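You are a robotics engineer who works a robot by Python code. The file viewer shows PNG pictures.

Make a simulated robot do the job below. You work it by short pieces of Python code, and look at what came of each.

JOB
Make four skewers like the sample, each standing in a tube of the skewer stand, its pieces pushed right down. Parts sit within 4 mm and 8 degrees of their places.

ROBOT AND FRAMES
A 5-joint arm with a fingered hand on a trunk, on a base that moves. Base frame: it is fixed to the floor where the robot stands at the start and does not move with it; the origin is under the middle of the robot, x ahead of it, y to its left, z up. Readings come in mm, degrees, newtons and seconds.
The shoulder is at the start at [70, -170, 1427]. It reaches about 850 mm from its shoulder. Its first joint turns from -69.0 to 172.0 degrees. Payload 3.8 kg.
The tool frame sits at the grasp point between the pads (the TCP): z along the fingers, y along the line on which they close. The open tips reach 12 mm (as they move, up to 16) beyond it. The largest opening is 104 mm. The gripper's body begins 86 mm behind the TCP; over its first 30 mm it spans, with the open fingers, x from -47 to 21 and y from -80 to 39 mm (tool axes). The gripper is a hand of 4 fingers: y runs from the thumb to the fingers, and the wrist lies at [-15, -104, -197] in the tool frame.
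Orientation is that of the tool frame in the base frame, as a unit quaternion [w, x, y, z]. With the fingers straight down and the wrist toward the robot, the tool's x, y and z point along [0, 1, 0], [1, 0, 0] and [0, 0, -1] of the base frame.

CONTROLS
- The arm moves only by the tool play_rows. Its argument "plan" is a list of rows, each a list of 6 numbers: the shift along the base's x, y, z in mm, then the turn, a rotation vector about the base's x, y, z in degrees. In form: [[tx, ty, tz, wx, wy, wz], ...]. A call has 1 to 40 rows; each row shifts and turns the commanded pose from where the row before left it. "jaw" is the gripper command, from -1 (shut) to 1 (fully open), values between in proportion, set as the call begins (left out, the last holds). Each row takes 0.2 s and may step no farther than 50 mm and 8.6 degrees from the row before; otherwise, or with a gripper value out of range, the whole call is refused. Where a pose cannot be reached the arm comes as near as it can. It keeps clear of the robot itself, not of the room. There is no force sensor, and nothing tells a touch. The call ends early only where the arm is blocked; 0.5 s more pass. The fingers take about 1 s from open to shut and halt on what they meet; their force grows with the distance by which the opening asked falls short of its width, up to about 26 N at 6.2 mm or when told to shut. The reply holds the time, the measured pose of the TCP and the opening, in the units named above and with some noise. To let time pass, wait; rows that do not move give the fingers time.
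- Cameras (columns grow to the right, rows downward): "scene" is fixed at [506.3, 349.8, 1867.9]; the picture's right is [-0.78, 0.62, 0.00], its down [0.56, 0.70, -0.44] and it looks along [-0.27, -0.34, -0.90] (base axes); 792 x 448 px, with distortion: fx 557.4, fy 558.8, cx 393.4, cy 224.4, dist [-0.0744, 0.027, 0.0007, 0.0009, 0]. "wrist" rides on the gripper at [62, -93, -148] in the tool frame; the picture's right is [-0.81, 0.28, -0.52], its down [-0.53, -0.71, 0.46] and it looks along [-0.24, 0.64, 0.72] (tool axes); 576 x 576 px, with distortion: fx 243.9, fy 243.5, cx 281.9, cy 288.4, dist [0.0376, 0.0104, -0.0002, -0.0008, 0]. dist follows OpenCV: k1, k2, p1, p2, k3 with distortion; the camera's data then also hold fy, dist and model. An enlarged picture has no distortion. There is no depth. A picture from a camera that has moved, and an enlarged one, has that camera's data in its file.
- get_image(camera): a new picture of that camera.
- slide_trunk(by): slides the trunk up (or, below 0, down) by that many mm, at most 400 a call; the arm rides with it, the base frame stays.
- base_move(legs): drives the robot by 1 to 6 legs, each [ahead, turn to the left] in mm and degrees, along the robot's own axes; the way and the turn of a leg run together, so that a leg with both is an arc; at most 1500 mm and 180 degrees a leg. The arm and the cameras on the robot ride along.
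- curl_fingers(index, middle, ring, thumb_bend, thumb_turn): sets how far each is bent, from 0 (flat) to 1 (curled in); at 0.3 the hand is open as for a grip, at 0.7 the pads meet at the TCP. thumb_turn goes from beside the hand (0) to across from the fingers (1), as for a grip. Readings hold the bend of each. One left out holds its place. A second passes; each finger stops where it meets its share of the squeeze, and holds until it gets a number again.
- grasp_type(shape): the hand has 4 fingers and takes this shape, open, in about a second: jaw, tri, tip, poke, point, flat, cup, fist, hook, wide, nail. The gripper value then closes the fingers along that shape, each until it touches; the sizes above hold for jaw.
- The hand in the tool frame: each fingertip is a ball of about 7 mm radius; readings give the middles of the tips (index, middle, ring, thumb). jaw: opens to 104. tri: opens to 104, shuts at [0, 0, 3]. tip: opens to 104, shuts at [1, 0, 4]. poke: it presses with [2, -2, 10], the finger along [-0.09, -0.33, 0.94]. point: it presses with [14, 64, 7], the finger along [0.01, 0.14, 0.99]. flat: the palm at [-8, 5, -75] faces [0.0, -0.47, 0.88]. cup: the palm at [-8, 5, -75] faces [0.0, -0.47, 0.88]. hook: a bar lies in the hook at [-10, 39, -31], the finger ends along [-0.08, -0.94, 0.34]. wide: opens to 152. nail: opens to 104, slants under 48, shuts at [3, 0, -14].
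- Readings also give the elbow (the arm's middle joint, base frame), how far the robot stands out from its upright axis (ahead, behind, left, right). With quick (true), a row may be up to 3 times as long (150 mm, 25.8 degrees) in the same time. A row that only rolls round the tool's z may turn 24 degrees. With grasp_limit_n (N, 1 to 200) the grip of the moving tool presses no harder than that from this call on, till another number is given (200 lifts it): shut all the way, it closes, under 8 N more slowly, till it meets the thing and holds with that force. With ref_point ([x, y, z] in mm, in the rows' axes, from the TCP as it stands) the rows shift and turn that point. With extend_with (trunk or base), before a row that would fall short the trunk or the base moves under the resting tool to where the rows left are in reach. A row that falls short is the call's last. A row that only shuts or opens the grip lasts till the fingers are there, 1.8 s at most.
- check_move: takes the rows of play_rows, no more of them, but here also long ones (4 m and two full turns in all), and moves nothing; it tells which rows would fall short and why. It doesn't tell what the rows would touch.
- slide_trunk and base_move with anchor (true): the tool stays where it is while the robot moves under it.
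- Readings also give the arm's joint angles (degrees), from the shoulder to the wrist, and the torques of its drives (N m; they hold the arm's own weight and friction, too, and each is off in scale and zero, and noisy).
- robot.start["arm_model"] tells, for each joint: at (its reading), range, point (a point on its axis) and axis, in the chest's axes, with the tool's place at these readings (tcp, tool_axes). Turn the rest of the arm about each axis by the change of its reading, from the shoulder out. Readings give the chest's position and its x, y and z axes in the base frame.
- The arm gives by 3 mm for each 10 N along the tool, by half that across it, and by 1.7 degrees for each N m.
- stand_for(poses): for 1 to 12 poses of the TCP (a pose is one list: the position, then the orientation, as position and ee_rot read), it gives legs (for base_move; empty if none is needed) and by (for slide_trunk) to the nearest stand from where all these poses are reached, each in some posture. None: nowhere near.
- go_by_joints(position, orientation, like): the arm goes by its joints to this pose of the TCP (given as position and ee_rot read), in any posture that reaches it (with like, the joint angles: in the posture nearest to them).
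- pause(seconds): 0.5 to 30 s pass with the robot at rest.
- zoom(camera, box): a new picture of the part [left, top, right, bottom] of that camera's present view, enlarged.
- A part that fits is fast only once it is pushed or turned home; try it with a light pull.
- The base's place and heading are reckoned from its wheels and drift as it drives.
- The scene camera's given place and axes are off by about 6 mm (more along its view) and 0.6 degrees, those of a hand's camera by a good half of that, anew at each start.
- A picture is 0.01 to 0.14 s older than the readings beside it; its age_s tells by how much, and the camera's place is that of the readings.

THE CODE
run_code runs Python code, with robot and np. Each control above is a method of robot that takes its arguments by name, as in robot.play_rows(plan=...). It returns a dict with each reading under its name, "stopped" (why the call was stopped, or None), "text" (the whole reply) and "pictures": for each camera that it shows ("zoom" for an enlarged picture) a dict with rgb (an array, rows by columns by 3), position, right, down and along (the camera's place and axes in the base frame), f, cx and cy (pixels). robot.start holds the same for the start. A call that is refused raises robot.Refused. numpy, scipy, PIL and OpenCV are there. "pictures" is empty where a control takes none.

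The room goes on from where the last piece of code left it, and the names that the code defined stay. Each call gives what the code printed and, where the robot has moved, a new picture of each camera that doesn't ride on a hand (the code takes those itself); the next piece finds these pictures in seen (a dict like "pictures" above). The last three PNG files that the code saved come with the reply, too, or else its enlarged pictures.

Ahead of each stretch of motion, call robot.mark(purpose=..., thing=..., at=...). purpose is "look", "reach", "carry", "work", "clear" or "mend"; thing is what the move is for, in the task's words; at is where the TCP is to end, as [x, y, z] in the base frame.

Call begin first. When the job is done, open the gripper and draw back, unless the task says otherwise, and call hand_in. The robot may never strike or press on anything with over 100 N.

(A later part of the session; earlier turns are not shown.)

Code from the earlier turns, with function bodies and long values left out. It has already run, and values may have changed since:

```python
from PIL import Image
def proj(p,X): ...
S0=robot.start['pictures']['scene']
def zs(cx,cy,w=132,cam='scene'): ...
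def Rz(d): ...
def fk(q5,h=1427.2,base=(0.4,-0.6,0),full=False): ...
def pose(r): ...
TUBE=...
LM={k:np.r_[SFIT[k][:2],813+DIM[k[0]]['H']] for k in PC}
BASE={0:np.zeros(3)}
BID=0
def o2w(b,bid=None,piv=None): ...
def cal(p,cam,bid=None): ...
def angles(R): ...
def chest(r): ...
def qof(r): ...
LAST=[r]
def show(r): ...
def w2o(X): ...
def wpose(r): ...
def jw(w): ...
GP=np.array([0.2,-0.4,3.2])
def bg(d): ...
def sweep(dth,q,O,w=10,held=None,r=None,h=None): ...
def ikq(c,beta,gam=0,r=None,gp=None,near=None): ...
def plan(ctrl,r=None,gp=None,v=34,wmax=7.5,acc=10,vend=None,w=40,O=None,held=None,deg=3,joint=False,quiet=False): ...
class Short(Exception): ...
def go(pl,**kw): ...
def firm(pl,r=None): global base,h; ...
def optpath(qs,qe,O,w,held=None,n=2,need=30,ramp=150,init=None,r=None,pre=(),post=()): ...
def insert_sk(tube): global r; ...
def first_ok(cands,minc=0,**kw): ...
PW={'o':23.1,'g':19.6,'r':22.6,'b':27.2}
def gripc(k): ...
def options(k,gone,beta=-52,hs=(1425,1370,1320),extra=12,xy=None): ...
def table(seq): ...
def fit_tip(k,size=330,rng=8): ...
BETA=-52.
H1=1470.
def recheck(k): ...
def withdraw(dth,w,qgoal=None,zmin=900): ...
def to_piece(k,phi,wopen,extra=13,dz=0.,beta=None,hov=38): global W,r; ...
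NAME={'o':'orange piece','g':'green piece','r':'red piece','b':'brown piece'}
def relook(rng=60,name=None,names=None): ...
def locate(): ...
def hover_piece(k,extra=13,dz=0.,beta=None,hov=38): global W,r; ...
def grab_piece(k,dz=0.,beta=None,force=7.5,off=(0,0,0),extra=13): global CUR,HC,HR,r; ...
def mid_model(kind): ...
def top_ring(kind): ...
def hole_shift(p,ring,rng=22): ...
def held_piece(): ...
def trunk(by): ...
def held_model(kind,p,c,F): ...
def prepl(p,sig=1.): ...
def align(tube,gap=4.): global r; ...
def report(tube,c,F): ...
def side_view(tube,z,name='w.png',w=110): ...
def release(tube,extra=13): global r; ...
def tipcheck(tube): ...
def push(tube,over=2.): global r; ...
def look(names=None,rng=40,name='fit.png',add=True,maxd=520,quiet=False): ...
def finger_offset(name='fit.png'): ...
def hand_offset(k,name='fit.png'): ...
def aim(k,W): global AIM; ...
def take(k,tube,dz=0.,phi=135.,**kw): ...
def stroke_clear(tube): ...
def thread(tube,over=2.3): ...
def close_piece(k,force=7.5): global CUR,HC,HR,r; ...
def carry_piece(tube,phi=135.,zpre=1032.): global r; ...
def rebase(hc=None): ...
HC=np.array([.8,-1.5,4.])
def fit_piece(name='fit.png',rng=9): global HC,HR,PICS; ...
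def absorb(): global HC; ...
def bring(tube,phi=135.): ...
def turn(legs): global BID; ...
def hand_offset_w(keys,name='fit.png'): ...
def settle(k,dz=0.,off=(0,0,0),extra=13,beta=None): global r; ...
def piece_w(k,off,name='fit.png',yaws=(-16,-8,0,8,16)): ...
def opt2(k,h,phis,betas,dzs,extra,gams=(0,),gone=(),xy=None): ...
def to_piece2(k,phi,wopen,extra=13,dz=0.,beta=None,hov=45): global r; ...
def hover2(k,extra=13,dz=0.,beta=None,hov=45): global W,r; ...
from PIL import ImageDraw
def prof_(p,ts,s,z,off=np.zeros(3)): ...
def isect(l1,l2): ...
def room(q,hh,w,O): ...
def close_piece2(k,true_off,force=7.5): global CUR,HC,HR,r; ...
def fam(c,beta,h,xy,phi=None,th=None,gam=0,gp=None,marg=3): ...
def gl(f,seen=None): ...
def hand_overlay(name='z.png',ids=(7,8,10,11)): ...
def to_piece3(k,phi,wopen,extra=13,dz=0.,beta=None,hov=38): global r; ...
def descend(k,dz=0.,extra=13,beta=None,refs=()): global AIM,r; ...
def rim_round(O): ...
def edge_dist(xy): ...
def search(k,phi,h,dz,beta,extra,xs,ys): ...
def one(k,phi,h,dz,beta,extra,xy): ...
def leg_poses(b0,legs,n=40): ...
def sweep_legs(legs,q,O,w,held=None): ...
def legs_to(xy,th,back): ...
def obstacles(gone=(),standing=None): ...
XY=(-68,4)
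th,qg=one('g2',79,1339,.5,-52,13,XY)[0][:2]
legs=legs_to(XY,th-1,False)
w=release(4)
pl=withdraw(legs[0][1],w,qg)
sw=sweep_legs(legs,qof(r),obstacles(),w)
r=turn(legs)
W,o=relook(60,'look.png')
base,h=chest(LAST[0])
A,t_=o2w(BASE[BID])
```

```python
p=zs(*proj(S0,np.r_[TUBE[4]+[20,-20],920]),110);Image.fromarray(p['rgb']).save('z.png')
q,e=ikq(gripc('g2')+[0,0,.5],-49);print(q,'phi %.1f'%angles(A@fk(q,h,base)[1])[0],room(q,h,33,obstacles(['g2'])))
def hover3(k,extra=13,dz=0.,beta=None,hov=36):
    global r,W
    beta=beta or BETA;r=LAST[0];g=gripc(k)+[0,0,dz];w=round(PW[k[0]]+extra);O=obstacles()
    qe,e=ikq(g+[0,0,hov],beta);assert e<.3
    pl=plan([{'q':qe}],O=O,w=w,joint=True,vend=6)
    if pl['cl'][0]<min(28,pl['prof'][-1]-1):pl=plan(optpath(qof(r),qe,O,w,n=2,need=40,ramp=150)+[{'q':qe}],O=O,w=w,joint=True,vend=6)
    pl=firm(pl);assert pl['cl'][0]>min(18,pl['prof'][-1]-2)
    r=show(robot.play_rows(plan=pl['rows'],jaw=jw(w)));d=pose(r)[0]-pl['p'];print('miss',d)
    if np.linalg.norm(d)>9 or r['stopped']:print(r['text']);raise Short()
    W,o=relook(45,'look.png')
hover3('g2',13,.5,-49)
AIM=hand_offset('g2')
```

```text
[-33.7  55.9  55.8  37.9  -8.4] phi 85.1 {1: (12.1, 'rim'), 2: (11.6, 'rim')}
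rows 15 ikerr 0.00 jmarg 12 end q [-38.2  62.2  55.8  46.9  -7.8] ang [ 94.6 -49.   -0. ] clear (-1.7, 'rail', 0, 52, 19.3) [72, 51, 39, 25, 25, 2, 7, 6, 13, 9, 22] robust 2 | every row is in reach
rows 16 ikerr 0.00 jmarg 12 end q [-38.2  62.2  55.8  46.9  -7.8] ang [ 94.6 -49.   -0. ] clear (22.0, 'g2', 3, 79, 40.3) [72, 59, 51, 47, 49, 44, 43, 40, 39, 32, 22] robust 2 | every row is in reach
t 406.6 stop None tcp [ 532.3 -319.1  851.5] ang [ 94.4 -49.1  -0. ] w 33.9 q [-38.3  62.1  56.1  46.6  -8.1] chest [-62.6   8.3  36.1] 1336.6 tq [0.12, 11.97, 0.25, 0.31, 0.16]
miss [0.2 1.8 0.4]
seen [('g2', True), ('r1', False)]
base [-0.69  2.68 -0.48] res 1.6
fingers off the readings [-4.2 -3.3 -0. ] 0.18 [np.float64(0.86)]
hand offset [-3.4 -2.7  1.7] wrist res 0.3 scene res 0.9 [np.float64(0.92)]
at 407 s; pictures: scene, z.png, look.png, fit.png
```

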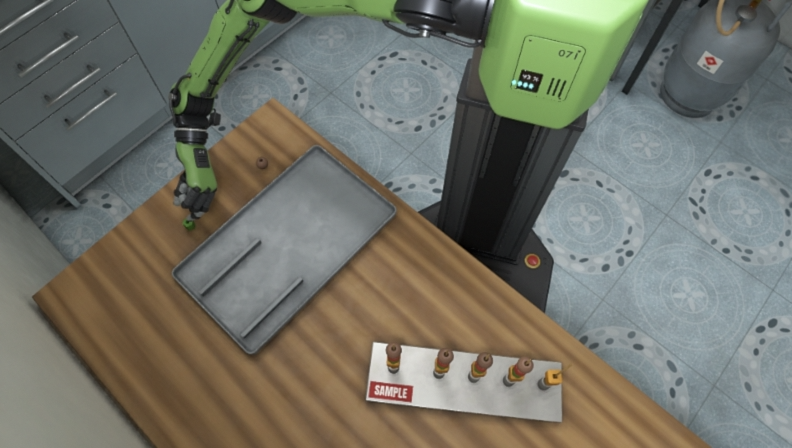

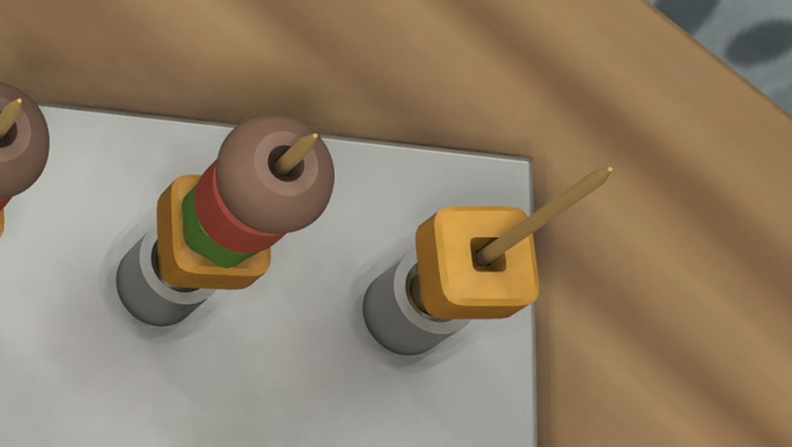

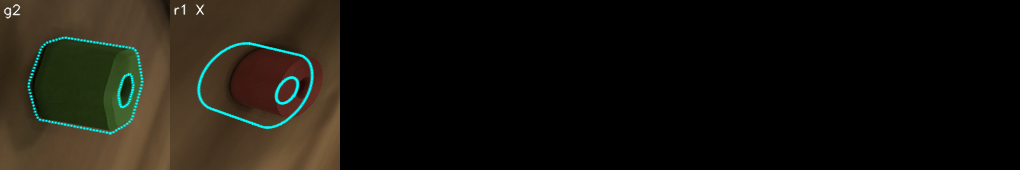

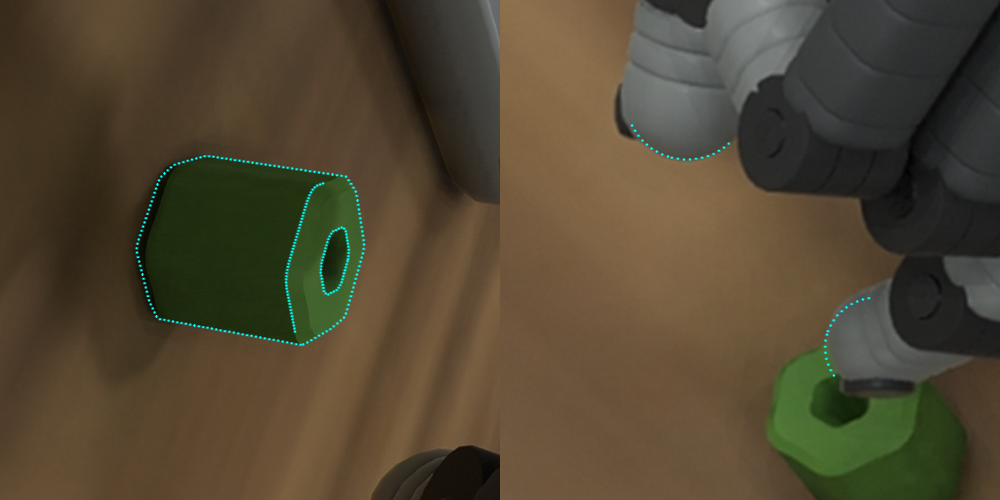

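```python
BASE[BID][:2]+=AIM[:2];BMEAN=BASE[BID].copy()
AIM=hand_offset_w(['g2','r1'],'fit0.png')
AIM=hand_offset('g2')
W=cal(robot.get_image(camera='wrist')['pictures']['wrist'],'wrist');im=Image.fromarray(W['rgb']).resize((864,864));dr=ImageDraw.Draw(im)
for k in ('g2','r1'):
    uv=np.array(proj(W,LM[k]))*1.5;dr.ellipse([uv[0]-3,uv[1]-3,uv[0]+3,uv[1]+3],fill=(0,255,255))
im.save('w.png')
```

```text
g2 dist 212 [0.6 0.3 1.4] [np.float64(1.0)]
r1 dist 126 [0.6 0.2 0.7] [np.float64(0.91)]
hand offset [0.4 0.1 1.4] [('g2', 0.1), ('r1', 0.4)]
fingers off the readings [-0.8 -0.9 -0.2] 0.34 [np.float64(0.94)]
hand offset [-0.3 -0.2  1.7] wrist res 0.3 scene res 0.6 [np.float64(1.0)]
at 407 s; pictures: fit0.png, fit.png, w.png
```

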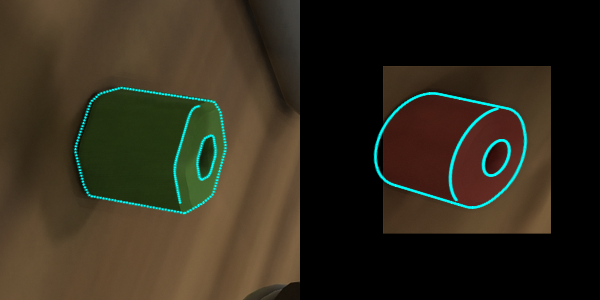

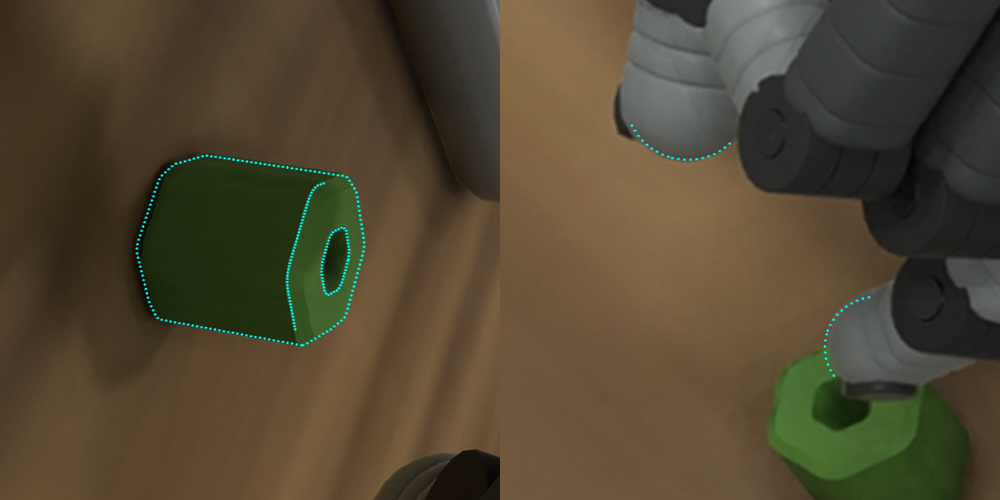

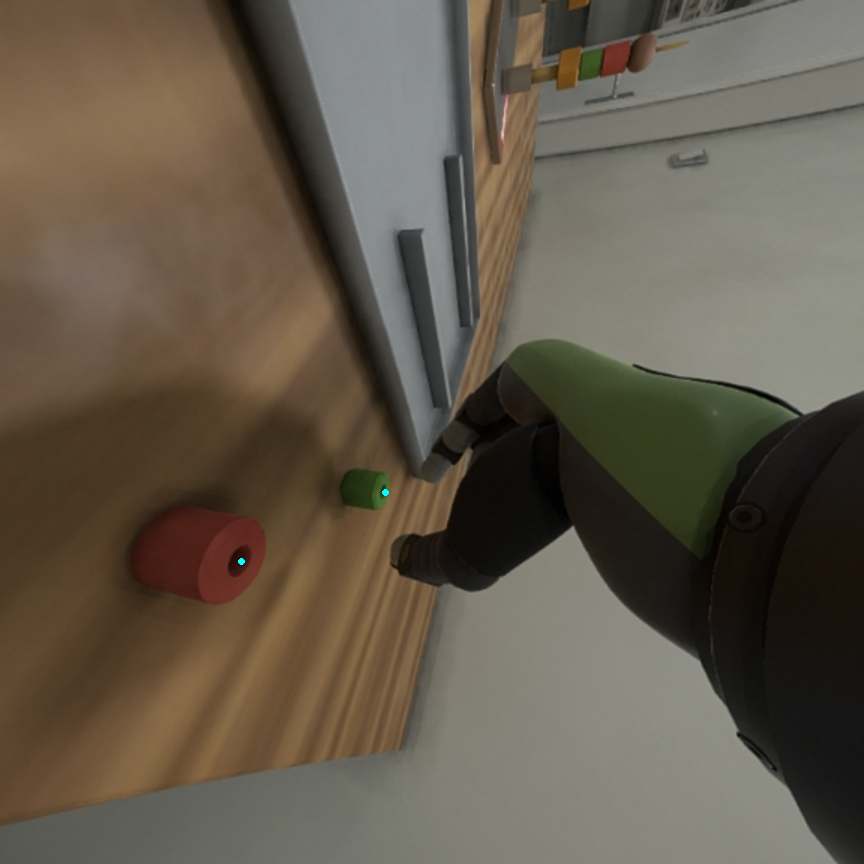

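```python
def descend(k,dz=0.,extra=13,beta=None,refs=(),both=True):
    global r,AIM
    beta=beta or BETA;g=gripc(k)+[0,0,dz];w=round(PW[k[0]]+extra)
    pl=plan([np.r_[g-AIM*.9+[0,0,16],beta],np.r_[g-AIM*.9,beta]],O=obstacles([k]),w=w,vend=4)
    if not pl['ok'] or pl['rob']==0:pl=firm(pl)
    robot.mark(purpose='reach',thing=NAME[k[0]],at=[float(v) for v in pl['p']])
    r=go(pl);AIM=hand_offset(k) if both else hand_offset_w([k]+list(refs),'fit.png');P_,R_=wpose(r);f=np.array(r['fingertips']);d=P_+R_@(f[0]+f[3])/2+AIM-g
    ph=angles(R_)[0];e=Rz(-ph)@d;print('off: along the pinch, across, up',e);return e
e=descend('g2',dz=.5,beta=-49,refs=('r1',),both=False)
assert abs(e[0])<3.5 and abs(e[1])<2.2 and abs(e[2])<2.6
close_piece('g2');print(bg(HR[:,2]),HC-GP)
```

```text
rows 6 ikerr 0.00 jmarg 28 end q [-32.8  55.5  58.4  33.7  -7.9] ang [ 82.7 -49.    0. ] clear (9.8, 'rim', 2, 80, 2.8) [43, 39, 34, 31, 27, 24, 21, 18, 15, 12, 10] robust 2 | every row is in reach
t 408.2 stop None tcp [ 539.8 -310.4  812.5] ang [ 82.7 -49.   -0.2] w 33.9 q [-32.6  55.3  57.8  34.   -8. ] chest [-62.7   8.3  36.1] 1336.6 tq [0.36, 11.69, 0.57, 0.36, 0.18]
   miss [-0.01 -2.23 -1.06] [ 0.1  -0.03 -0.34]
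g2 dist 190 [ 0.5 -1.2 -0.1] [np.float64(0.86)]
r1 dist 110 [-0.1 -0.8 -0.1] [np.float64(0.71)]
hand offset [ 0.8 -1.  -0.3] [('g2', 0.1), ('r1', 0.3)]
off: along the pinch, across, up [-2.9 -2.1 -2.9]
Traceback (most recent call last):
  File "code158", line 10, in <module>
    assert abs(e[0])<3.5 and abs(e[1])<2.2 and abs(e[2])<2.6
           ^^^^^^^^^^^^^^^^^^^^^^^^^^^^^^^^^^^^^^^^^^^^^^^^^
AssertionError
at 408 s; pictures: scene, fit.png
```

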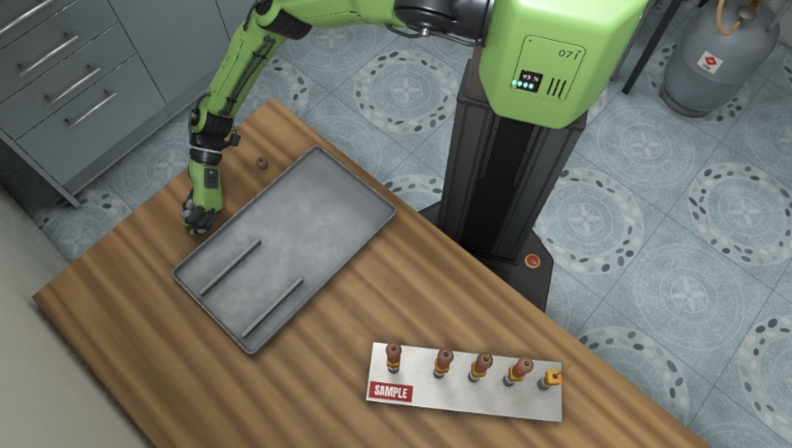

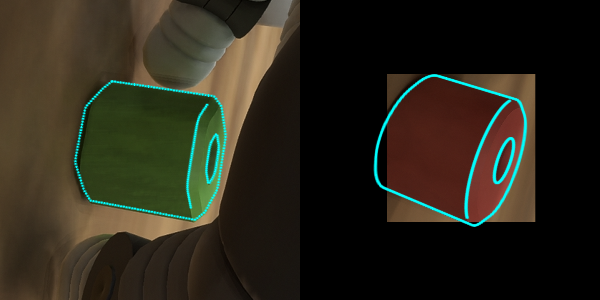

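```python
g=gripc('g2')+[0,0,.5]
pl=plan([np.r_[g-AIM,-49.]],O=obstacles(['g2']),w=33,v=8,acc=5,vend=5);assert pl['ok']
r=go(pl);AIM=hand_offset_w(['g2','r1'],'fit.png');P_,R_=wpose(r);f=np.array(r['fingertips']);e=Rz(-angles(R_)[0])@(P_+R_@(f[0]+f[3])/2+AIM-g);print(e)
assert abs(e[0])<4 and abs(e[1])<2.6 and abs(e[2])<2.4
close_piece('g2');print(bg(HR[:,2]),HC-GP)
```

```text
rows 2 ikerr 0.00 jmarg 33 end q [-33.2  55.9  58.6  34.3  -8. ] ang [ 83.5 -49.   -0. ] clear (10.5, 'rim', 2, 80, 1.9) [11, 11, 11, 11, 11, 11, 11, 11, 11, 10, 10] robust 2 | every row is in reach
t 409.0 stop None tcp [ 537.3 -306.1  816.2] ang [ 84.2 -48.9   0.3] w 33.9 q [-33.5  56.   59.2  33.7  -8. ] chest [-62.7   8.4  36.1] 1336.6 tq [0.5, 11.48, 0.72, 0.46, 0.12]
   miss [-1.42  1.23  0.85] [-0.16  0.14  0.06]
g2 dist 189 [0.1 0.  0.4] [np.float64(0.91)]
r1 dist 110 [0.2 0.  0.3] [np.float64(0.64)]
hand offset [0.2 0.1 0.4] [('g2', 0.0), ('r1', 0.1)]
[2.1 1.6 1.4]
t 410.3 stop None tcp [ 537.3 -306.1  816.1] ang [ 84.2 -48.9   0.3] w 19.6 q [-33.5  56.   59.1  33.8  -8. ] chest [-62.6   8.3  36.1] 1336.6 tq [-0.07, 11.63, 0.87, 0.38, 0.15]
[[0.4, 17.0, 3.5], [-9.3, -3.8, -48.8], [-25.6, -7.4, -57.3], [-0.5, -12.9, 2.1]]
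gripped: gap 15.6 tilts [-1.4 -0.8] in hand [1.4 0.8 4.2] [np.float64(0.85)]
(-48.87760268513191, 0.26076950834458007) [1.2 1.2 1. ]
at 410 s; pictures: scene, fit.png, fit0.png
```

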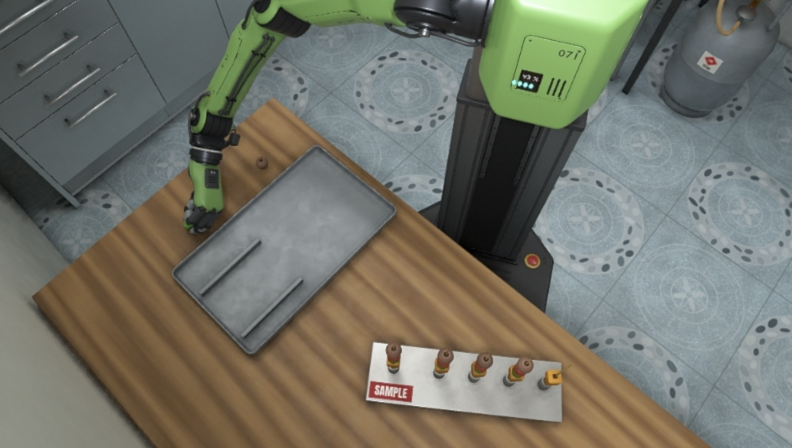

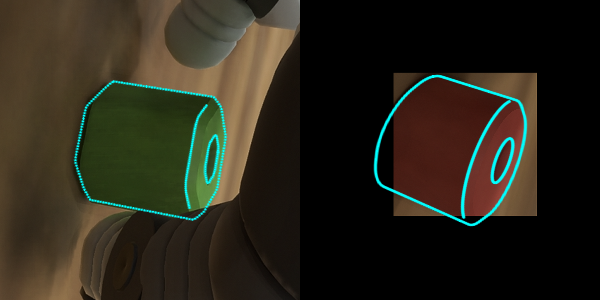

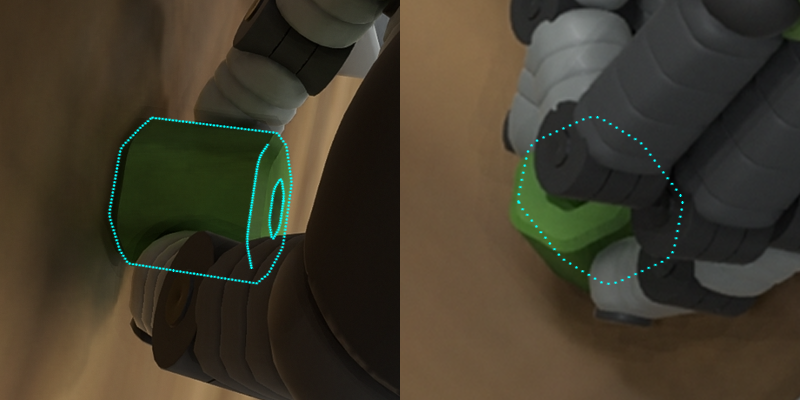

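```python
d,b=bring(4)
```

```text
tip 4 [183.2 386.5 999.3] lean [0.1 0.3] 11.7
piece yaw in the hand -3
heading 92.45 [-34.3  21.1 125.7 -33.  -41.9]
t 412.4 stop None tcp [ 537.5 -304.7  949.2] ang [ 84.3 -48.6   0.2] w 20.1 q [-33.6  56.2  59.4  33.7  -7.8] chest [-63.3   9.4  36.1] 1470.7 tq [-0.26, 12.12, 0.86, 0.46, 0.21]
rows 15 ikerr 0.00 jmarg 15 end q [-34.9  23.3 128.7 -35.3 -40. ] ang [ 82.4 -48.9   0.3] clear (79.6, 'rail', 30, 26, 100.6) [122, 95, 87, 80, 84, 105, 108, 123, 144, 146, 140] robust 2 | every row is in reach
sweep (17.9, 'rod4', 30, 56)
t 415.7 stop None tcp [ 387.4   14.3 1034.8] ang [ 83.  -49.1   0.3] w 20.1 q [-34.6  22.6 128.6 -35.5 -40.8] chest [-62.5   9.5  36.1] 1469.9 tq [-0.99, 3.69, 5.96, 0.8, 0.2]
   miss [ 0.69  1.36 -0.98] [-0.06 -0.25 -0.01]
t 418.7 stop None tcp [ 182.6  386.9 1034.1] ang [139.2 -49.2   0.2] w 18.2 q [-34.6  22.6 128.4 -35.2 -40.8] chest [-62.1   9.3  92.5] 1469.9 tq [-1.0, 3.76, 5.94, 0.78, 0.2]
[[-0.2, 16.6, 4.1], [-8.4, -1.7, -59.2], [-24.6, -4.7, -65.7], [-0.3, -14.7, 3.1]]
rebase [1.6 3.1] 0.66
piece [ 184.1  390.1 1030.7] tilt [-1.5  0.7] yaw 81 in hand [1.2 0.8 3.8] [-48.7  -2.2] 0.33 [83. 88.] hole 0.66 side view differs by 0.0 mm
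absorbed [-0.  0.  0.] in hand [1.2 0.8 3.8]
   middle off the tip [0.9 3.6] bottom [ 1.2  3.5 20.4]
rows 4 ikerr 0.00 jmarg 16 end q [-35.6  21.7 125.2 -30.  -40.5] ang [137.  -48.7  -2.2] clear (14.8, 'rod4', 0, 80, 206.9) [29, 27, 25, 24, 23, 21, 20, 18, 17, 16, 15] robust 2 | every row is in reach
t 420.2 stop None tcp [ 182.   382.7 1018.9] ang [137.9 -48.9  -1.6] w 18.2 q [-35.6  21.6 125.2 -30.2 -41. ] chest [-62.4   9.5  92.5] 1469.9 tq [-1.2, 3.66, 6.22, 0.66, 0.18]
   miss [ 0.18 -0.53  0.88] [-0.1  -0.42  0.08]
[[-0.2, 16.6, 4.1], [-8.4, -1.7, -59.2], [-24.6, -4.7, -65.7], [-0.3, -14.7, 3.1]]
piece [ 183.7  384.8 1014.9] tilt [-0.4 -0.1] yaw 79 in hand [ 2.  -0.2  3.8] [-48.6  -2. ] 0.27 [72. 88.] hole 0.67 side view differs by 0.5 mm
   middle off the tip [ 0.6 -1.7] bottom [ 0.7 -1.6  4.6]
at 420 s; pictures: scene, fit1.png, fit.png
```

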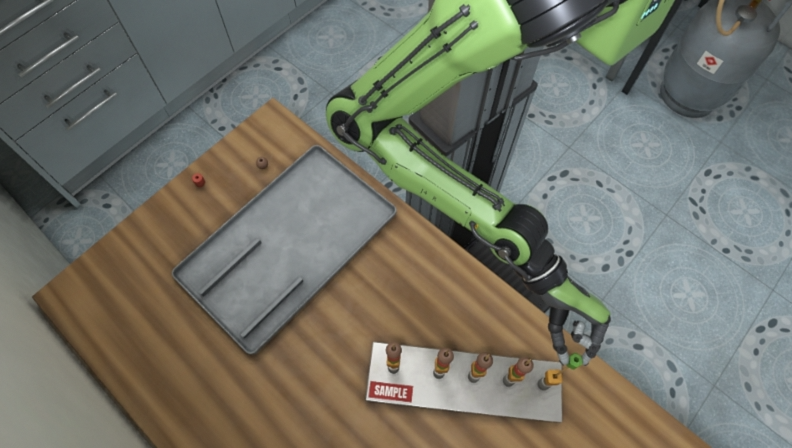

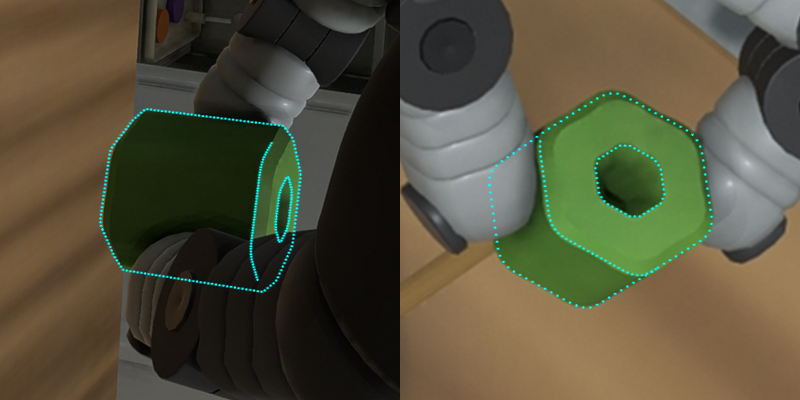

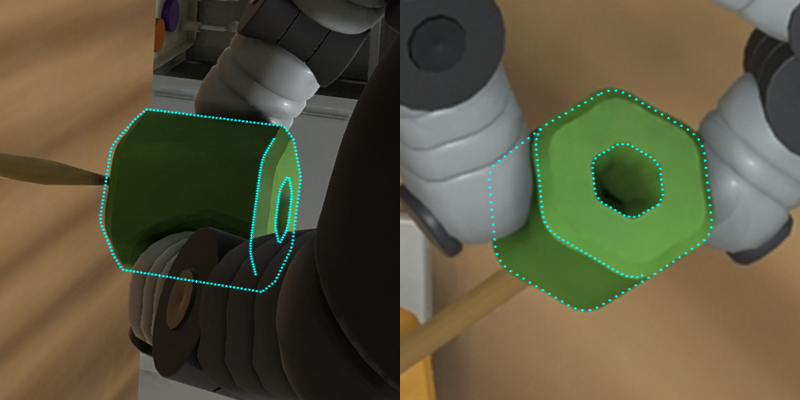

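```python
cl=stroke_clear(4);print(cl);assert cl[0]>8
c=push(4,2.3)
```

```text
(8.8, 'stack3', 4, 0)
t 422.1 stop None tcp [180.  383.7 911.3] ang [137.4 -49.   -2.6] w 18.7 q [-35.7  21.8 125.6 -29.8 -40.5] chest [-64.    9.6  92.5] 1361.9 tq [-2.15, 3.51, 4.49, 0.13, 0.27]
[[-0.2, 16.6, 4.1], [-8.4, -1.7, -59.2], [-24.6, -4.7, -65.7], [-1.1, -12.5, 2.0]]
piece [182.  384.9 909.3] tilt [-1.  -0.7] yaw 79 in hand [ 0.8 -1.   2.1] [-47.8  -3. ] 0.33 [78. 84.] hole 0.57 side view differs by 0.8 mm
at 422 s; pictures: scene, fit.png, w.png
```

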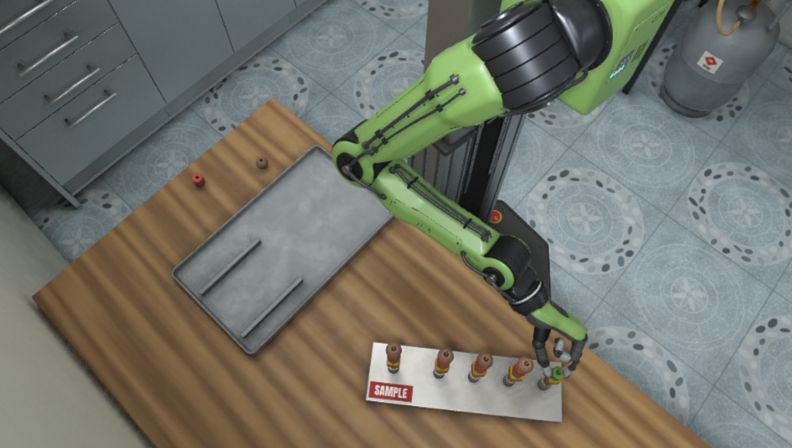

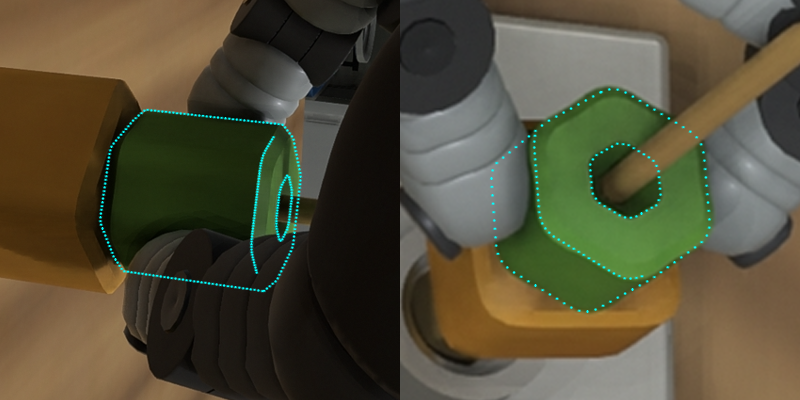

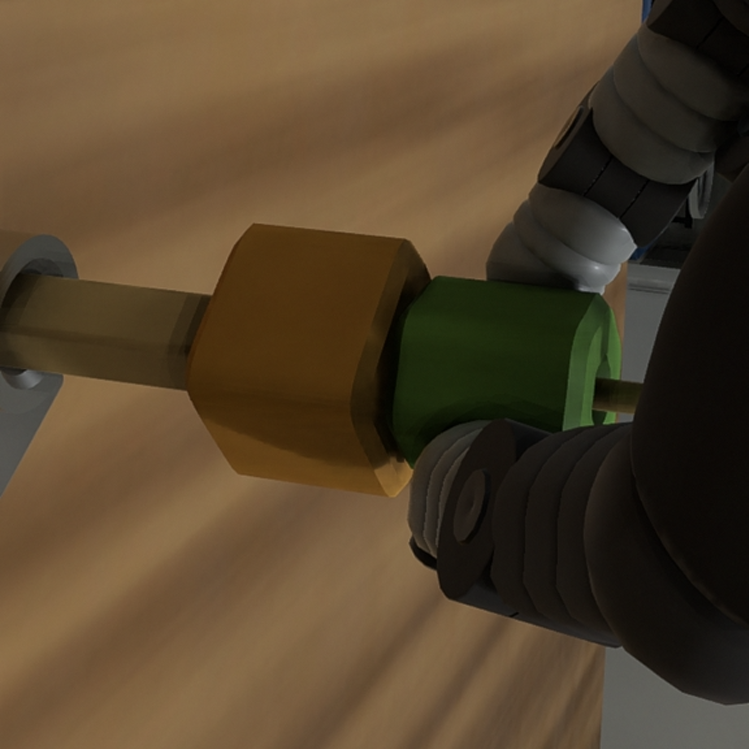

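```python
def to_piece4(k,phi,wopen,extra=13,dz=0.,beta=None,hov=36,bias=0.):
    global r
    beta=beta or BETA;r=LAST[0];base,h=chest(r);g=gripc(k)+[0,0,dz]
    F=[f for f in fam(w2o(g),beta,h,base[:2],phi=phi-BASE[BID][2]) if f[2][1]>-3];print(F);dth=F[0][1]-base[2]+bias
    pl=withdraw(dth,wopen,F[0][2]);robot.mark(purpose='clear',thing='skewer',at=[float(v) for v in pl['p']]);r=go(pl)
    assert sweep(dth,qof(r),obstacles(),w=wopen)[0]>22
    robot.mark(purpose='reach',thing=NAME[k[0]],at=[float(v) for v in w2o(g)])
    r=turn([[0,round(dth,1)]]);relook()
    hover3(k,extra,dz,beta,hov)
print(recheck('r1'),recheck('b3'),BASE[BID],BMEAN)
BMEAN=.5*BMEAN+.5*BASE[BID]
w=release(4)
to_piece4('r1',54,w,dz=.3,bias=-1)
AIM=hand_offset_w(['r1'],'fit0.png');AIM=hand_offset('r1')
```

```text
scene r1 [ 0.   0.2 -0. ] 1.0 4.6
scene b3 [ 0.1  0.  -0. ] 1.0 3.5
True True [-2.5  3.1 -0.5] [-4.1  0.  -0.5]
t 423.6 stop None tcp [181.1 383.6 910. ] ang [137.5 -48.8  -2.3] w 35.3 q [-35.8  21.8 125.3 -29.7 -40.5] chest [-63.6   9.9  92.5] 1361.9 tq [-0.89, 2.78, 5.98, 0.71, 0.17]
[(np.float64(54.48), np.float64(17.37), array([-21.5,  44.1,  71.1,   7.4, -16.8]))]
withdraw -4 380 915.7342622206487 [-51.3  27.8 129.1 -15.4 -45.2] sweep (35.2, 'stack3', 3, -1) (2.8, 'stack4', 3, 1, 98.7) [3, 4, 5, 7, 9, 12, 16, 19, 22, 27, 35] 2
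t 425.1 stop None tcp [165.4 310.5 917.6] ang [151.1 -51.7   0.1] w 36.6 q [-51.3  27.8 129.4 -15.9 -45.1] chest [-63.5   9.8  92.5] 1361.9 tq [-3.71, 3.26, 5.93, 0.61, 0.14]
   miss [ 0.24  0.22 -0.26] [-0.27  0.08 -0.18]
t 428.6 stop None tcp [ 289.3 -130.   917.8] ang [ 76.9 -51.7   0. ] w 36.6 q [-51.2  28.  129.4 -15.9 -44.8] chest [-63.9   9.6  18.3] 1361.9 tq [-4.04, 3.32, 5.94, 0.64, 0.19]
seen []
rows 15 ikerr 0.00 jmarg 15 end q [-28.3  52.4  75.5  12.6 -11.6] ang [ 62.4 -52.    0. ] clear (4.2, 'rim', 0, 56, 23.9) [106, 99, 98, 75, 46, 18, 10, 4, 22, 19, 21] robust 1 | every row is in reach
rows 15 ikerr 0.00 jmarg 15 end q [-28.3  52.4  75.5  12.6 -11.6] ang [ 62.4 -52.    0. ] clear (20.9, 'r1', 3, 79, 41.6) [106, 105, 102, 88, 70, 58, 54, 50, 51, 31, 21] robust 1 | every row is in reach
   centred [ 0.   0.  -0.1 -0.2 -0.2 -0.4 -0.5] half width [0.5 0.6 0.7 0.8 0.9 1.1]
t 431.9 stop None tcp [ 467.5 -388.4  850.6] ang [ 63.5 -51.9   0.2] w 38.6 q [-28.8  52.3  76.   12.7 -11.9] chest [-63.8   9.5  18.3] 1362.4 tq [1.79, 11.11, 2.55, 0.43, 0.17]
miss [-2.3  2.6 -1.6]
seen [('r1', True), ('b3', True)]
base [-2.82  1.09 -0.77] res 0.6
r1 dist 204 [ 0.1 -0.   0.3] [np.float64(1.0)]
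hand offset [0.4 0.  0.2] [('r1', 0.0)]
fingers off the readings [ 0.4 -1.1 -0.3] 0.31 [np.float64(0.73)]
hand offset [ 0.3 -0.1  0.4] wrist res 0.2 scene res 0.6 [np.float64(1.0)]
at 432 s; pictures: scene, look.png, fit0.png, fit.png
```

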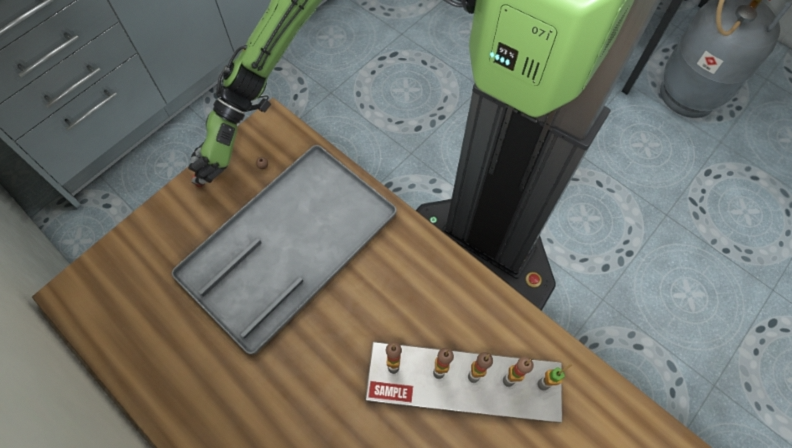

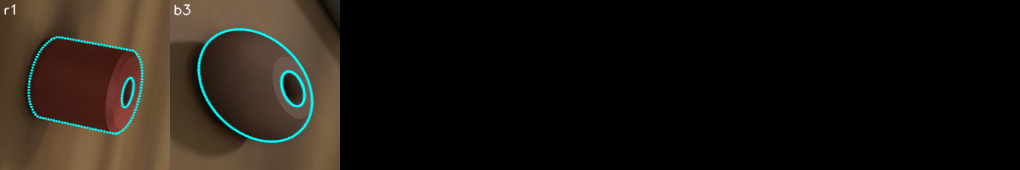

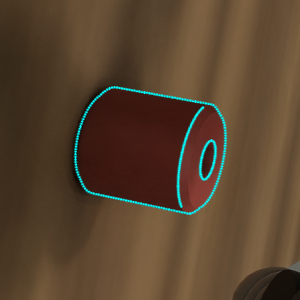

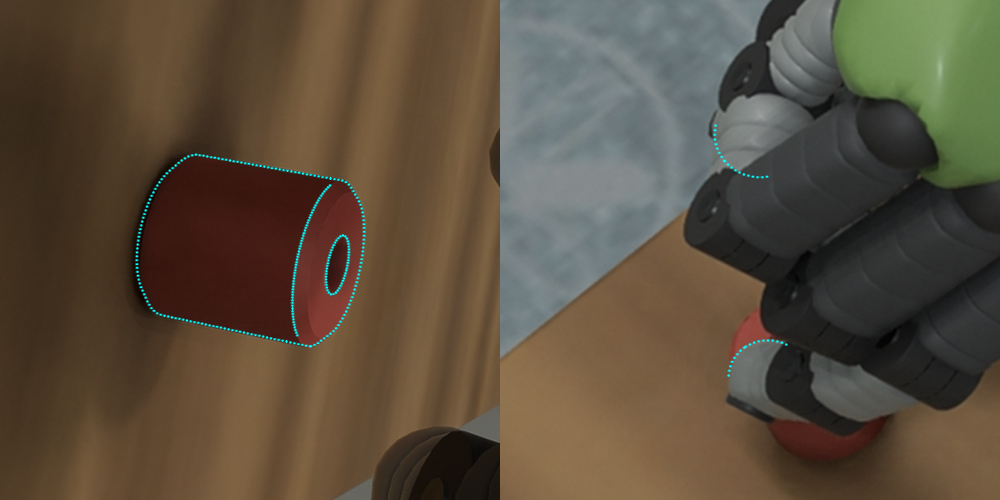

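```python
e=descend('r1',dz=.5,refs=(),both=False)
assert abs(e[0])<3.8 and abs(e[1])<2.8 and -2.6<e[2]<4
close_piece('r1');b,g=bg(HR[:,2]);print(b,g,HC-GP);assert abs(b+52)<7 and abs(g)<12 and np.linalg.norm(HC-GP)<6
d,b=bring(4,138.)
```

```text
rows 5 ikerr 0.00 jmarg 37 end q [-22.1  44.5  70.6   8.8 -16.6] ang [ 55.3 -52.    0. ] clear (47.2, 'b3', 16, 80, 5.5) [76, 72, 69, 66, 63, 61, 58, 55, 53, 50, 47] robust 2 | every row is in reach
t 433.2 stop None tcp [ 471.2 -388.4  817.2] ang [ 56.  -51.7  -0.1] w 38.6 q [-22.5  44.8  71.1   8.4 -16. ] chest [-63.7   9.6  18.3] 1362.4 tq [2.18, 10.3, 3.09, 0.38, 0.2]
   miss [-0.4  -1.74  1.12] [ 0.21  0.25 -0.02]
r1 dist 188 [ 0.3 -0.2  1.4] [np.float64(1.0)]
hand offset [ 1.1 -0.2  1.1] [('r1', 0.0)]
off: along the pinch, across, up [-1.2 -0.7  2.4]
t 435.1 stop None tcp [ 471.2 -388.5  817.4] ang [ 56.  -51.7  -0.1] w 17.7 q [-22.5  44.9  71.1   8.4 -15.9] chest [-63.7   9.5  18.3] 1362.4 tq [1.93, 10.25, 3.08, 0.49, 0.15]
[[0.0, 14.0, 4.2], [-8.7, -2.4, -52.9], [-25.4, -7.1, -61.2], [0.7, -17.4, 2.1]]
gripped: gap 17.2 tilts [-0.9  0.3] in hand [ 3.5 -1.   4.1] [np.float64(0.88)]
-51.672377849100016 -0.05983775517040693 [ 3.3 -0.6  0.9]
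tip 4 [183.2 386.4 999.3] lean [0.2 0.3] 11.3
heading 91.23 [-33.7  17.6 124.9 -30.7 -47.7]
t 436.9 stop None tcp [ 472.4 -387.9  923.5] ang [ 56.  -51.7  -0.1] w 17.5 q [-22.5  44.9  71.1   8.4 -15.9] chest [-62.9   8.5  18.3] 1469.2 tq [1.47, 10.92, 3.28, 0.38, 0.21]
rows 13 ikerr 0.00 jmarg 16 end q [-33.7  18.8 128.2 -33.9 -46.5] ang [ 65.2 -51.7  -0.1] clear (85.3, 'rim', 30, 25, 98.4) [135, 113, 94, 85, 92, 107, 117, 135, 159, 186, 209] robust 2 | every row is in reach
sweep (17.9, 'rod4', 30, 73)
t 440.1 stop None tcp [ 371.4 -113.5 1037.7] ang [ 66.3 -51.6   0.1] w 17.5 q [-33.9  19.8 128.3 -33.8 -45.8] chest [-63.9   9.3  18.3] 1469.5 tq [-0.67, 3.06, 6.4, 0.78, 0.14]
   miss [ 0.19 -1.77  0.4 ] [-0.06  0.08  0.25]
t 443.4 stop None tcp [ 193.6  381.  1037.6] ang [137.  -51.7   0. ] w 17.6 q [-33.8  19.4 128.2 -34.  -46. ] chest [-64.1   9.6  89.4] 1469.5 tq [-0.94, 2.92, 6.18, 0.78, 0.2]
[[0.0, 14.0, 4.2], [-8.4, -1.9, -57.8], [-25.2, -3.5, -66.2], [0.8, -18.6, 2.8]]
rebase [-0.8 -0.6] 0.67
piece [ 195.5  378.9 1034.1] tilt [0.3 0.3] yaw 81 in hand [ 2.  -1.2  3.1] [-52.1   0.1] 0.38 [83. 90.] hole 0.66 side view differs by 0.4 mm
absorbed [-0.4  0.1  0.2] in hand [ 1.9 -1.6  3.2]
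   middle off the tip [12.3 -7.6] bottom [12.3 -7.6 22.3]
rows 4 ikerr 0.00 jmarg 16 end q [-31.9  13.6 124.2 -31.7 -51.7] ang [135.9 -52.1   0.1] clear (16.6, 'rod4', 3, 80, 209.0) [29, 28, 26, 25, 24, 23, 22, 21, 20, 18, 17] robust 2 | every row is in reach
t 444.6 stop None tcp [ 181.   387.4 1019.9] ang [136.3 -52.1  -0.1] w 17.6 q [-32.   13.4 124.6 -31.9 -51.9] chest [-64.1   9.5  89.3] 1469.5 tq [0.11, 1.4, 6.03, 0.73, 0.11]
   miss [-0.17 -1.03  0.3 ] [ 0.07  0.07 -0.11]
[[0.0, 14.0, 4.2], [-8.4, -1.9, -57.8], [-25.2, -3.5, -66.2], [0.8, -18.6, 2.8]]
piece [ 183.6  385.5 1017.5] tilt [-0.2 -0.2] yaw 81 in hand [ 0.7 -2.   3. ] [-51.8  -0. ] 0.26 [90. 90.] hole 0.67 side view differs by 0.3 mm
   middle off the tip [ 0.5 -0.9] bottom [ 0.5 -0.9  5.7]
at 445 s; pictures: scene, fit0.png, fit1.png, fit.png
```

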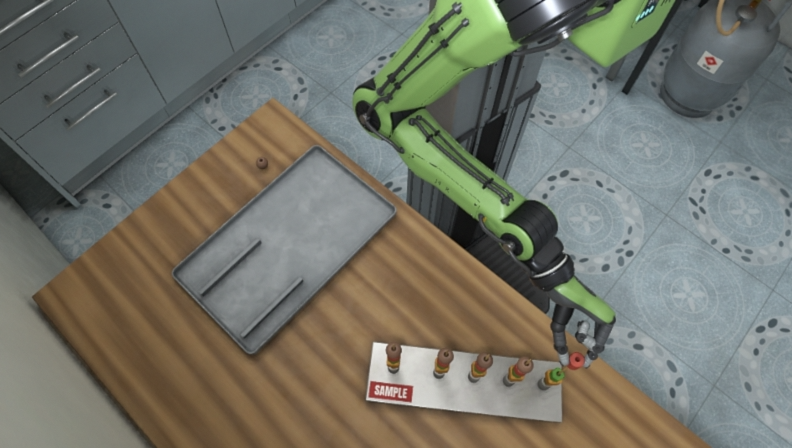

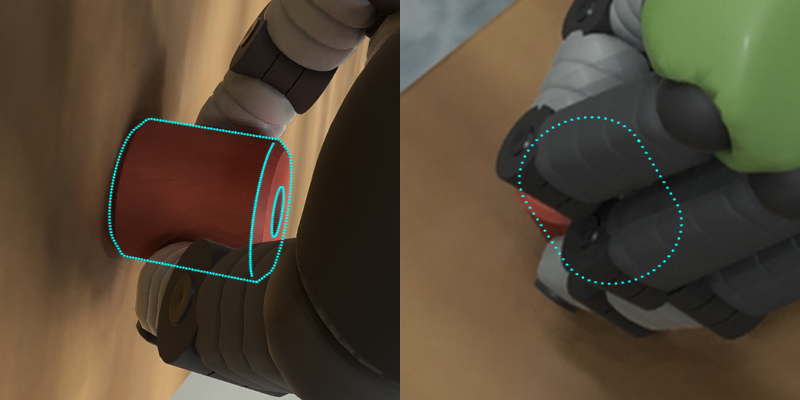

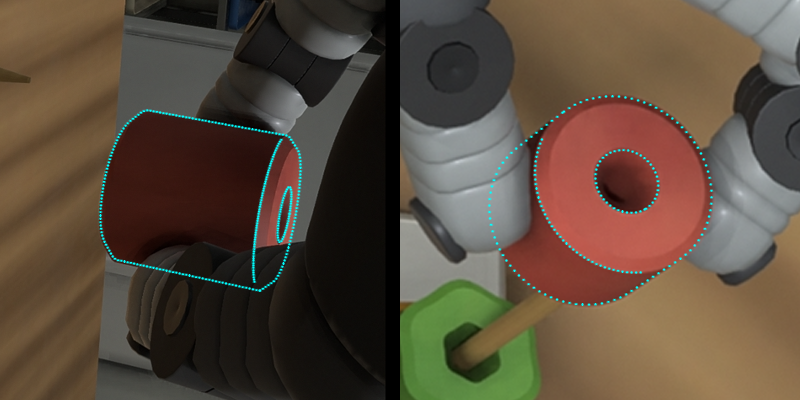

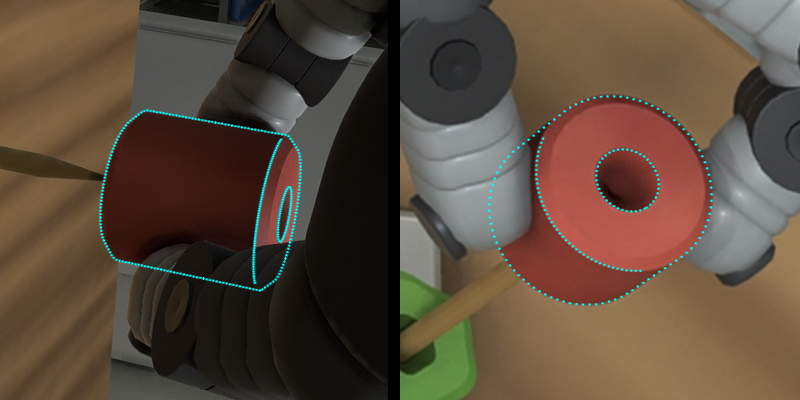

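```python
c=thread(4)
base,h=chest(LAST[0])
print(recheck('b3'))
for phi in (75,85,90,95,100):print('b3',phi,one('b3',phi,h,0,-52,11,base[:2]))
```

```text
off 1.0 room (13.0, 'stack3', 4, 0)
t 446.2 stop None tcp [180.2 388.3 934.8] ang [136.2 -52.4  -0.3] w 17.6 q [-31.9  13.3 124.8 -31.9 -52. ] chest [-62.7   9.2  89.3] 1382.8 tq [-1.56, 1.23, 4.28, 0.13, 0.2]
[[0.0, 14.0, 4.2], [-8.4, -1.9, -57.8], [-25.2, -3.5, -66.2], [0.0, -17.5, 2.6]]
piece [182.7 386.4 933.4] tilt [-0.2  0.2] yaw 82 in hand [ 0.  -1.9  2.3] [-52.4  -0.7] 0.28 [82. 85.] hole 0.55 side view differs by 1.5 mm
scene b3 [ 0.1  0.  -0. ] 1.0 3.5
True
b3 75 [(18, array([-40.5,  43.2,  76.8,  27.5, -28.1]), 5.6, 'rim', 2)]
b3 85 [(24, array([-43.9,  45.4,  68.6,  40.3, -28.7]), 7.6, 'rim', 2)]
b3 90 [(28, array([-45.3,  45.6,  63.4,  47.2, -29.5]), 9.1, 'rim', 2)]
b3 95 [(32, array([-46.4,  45.1,  57. ,  54.8, -30.6]), 11.0, 'rim', 2)]
b3 100 [(37, array([-46.9,  43.5,  48.2,  63.7, -32.1]), 13.2, 'rim', 1)]
at 446 s; pictures: scene, fit.png, w.png
```

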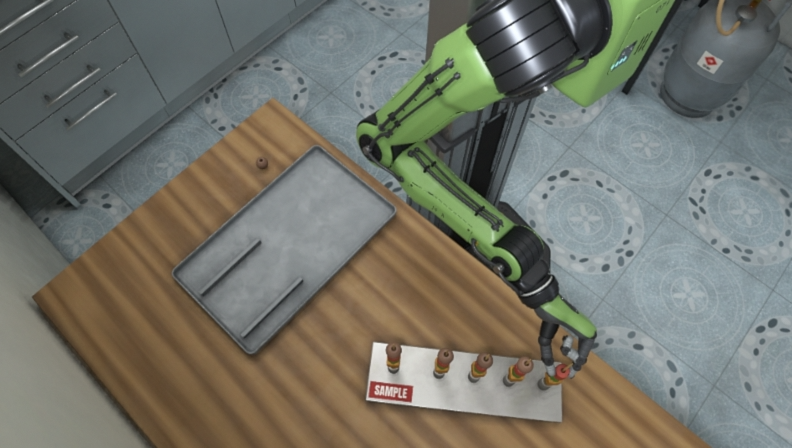

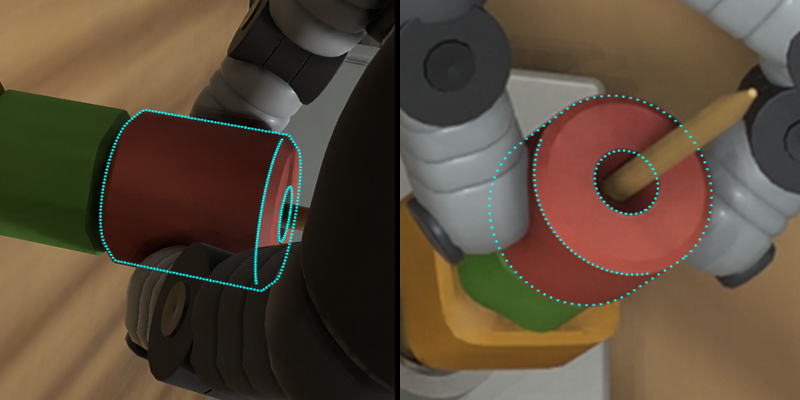

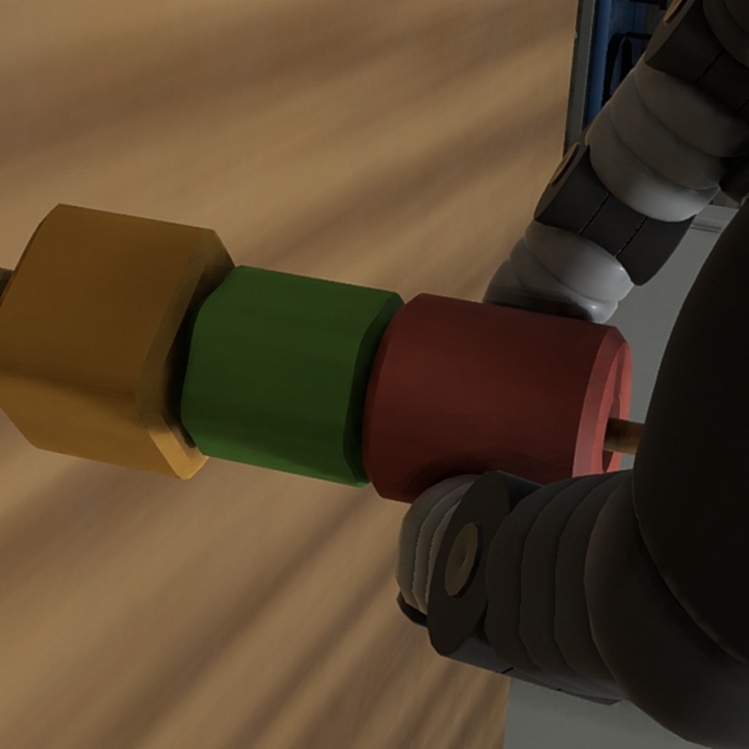

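```python
w=release(4)
to_piece4('b3',90,w,extra=11,dz=0.,bias=-1)
AIM=hand_offset('b3')
```

```text
t 447.7 stop None tcp [180.7 387.5 933.7] ang [136.5 -52.    0. ] w 34.7 q [-32.   13.4 124.4 -31.8 -51.9] chest [-62.4   9.4  89.3] 1382.7 tq [-0.3, 2.02, 6.19, 0.73, 0.17]
[(np.float64(90.63), np.float64(27.54), array([-45.3,  45.6,  63.4,  47.2, -29.5]))]
withdraw -4 390 906.5726941484392 [-43.7  12.5 123.7 -19.1 -54.5] sweep (29.2, 'stack3', 0, -8) (3.1, 'stack4', 3, 0, 98.1) [3, 4, 7, 9, 10, 12, 14, 17, 22, 27, 33] 2
t 449.4 stop None tcp [169.9 320.3 908.6] ang [139.2 -52.    0.1] w 35.1 q [-43.6  12.5 123.4 -19.  -54.5] chest [-62.3   9.5  89.3] 1382.7 tq [-3.43, 1.05, 6.25, 0.64, 0.13]
   miss [ 0.3   0.36 -0.1 ] [-0.02 -0.07 -0.02]
t 452.4 stop None tcp [320.7 -55.5 907.7] ang [ 76.9 -52.    0.1] w 35.1 q [-43.7  12.8 123.4 -18.9 -54.2] chest [-62.7   9.   26.9] 1382.7 tq [-2.54, 1.0, 6.02, 0.7, 0.12]
seen []
rows 14 ikerr 0.00 jmarg 15 end q [-50.6  52.9  67.4  51.5 -29.2] ang [ 98.9 -52.    0. ] clear (-5.0, 'rim', 3, 59, 12.9) [77, 57, 48, 50, 58, 52, 34, 4, 10, 4, 21] robust 2 | every row is in reach
rows 15 ikerr 0.00 jmarg 15 end q [-50.6  52.9  67.4  51.5 -29.2] ang [ 98.9 -52.    0. ] clear (20.1, 'b3', 3, 79, 40.7) [77, 74, 75, 67, 58, 51, 47, 53, 41, 35, 21] robust 2 | every row is in reach
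t 455.9 stop None tcp [ 335.5 -340.6  851.4] ang [ 99.6 -52.    0.1] w 36.5 q [-50.7  52.8  67.6  51.3 -29.5] chest [-62.4   9.2  27. ] 1382.7 tq [-3.85, 8.28, 0.54, 0.69, 0.21]
miss [-0.7  0.7  0.1]
seen [('b3', True)]
base [-3.99  1.04 -0.73] res 0.3
fingers off the readings [1.8 2.  0.2] 0.43 [np.float64(1.0)]
hand offset [ 1.6  1.4 -0.8] wrist res 0.0 scene res 0.1 [np.float64(0.71)]
at 456 s; pictures: scene, look.png, fit.png
```

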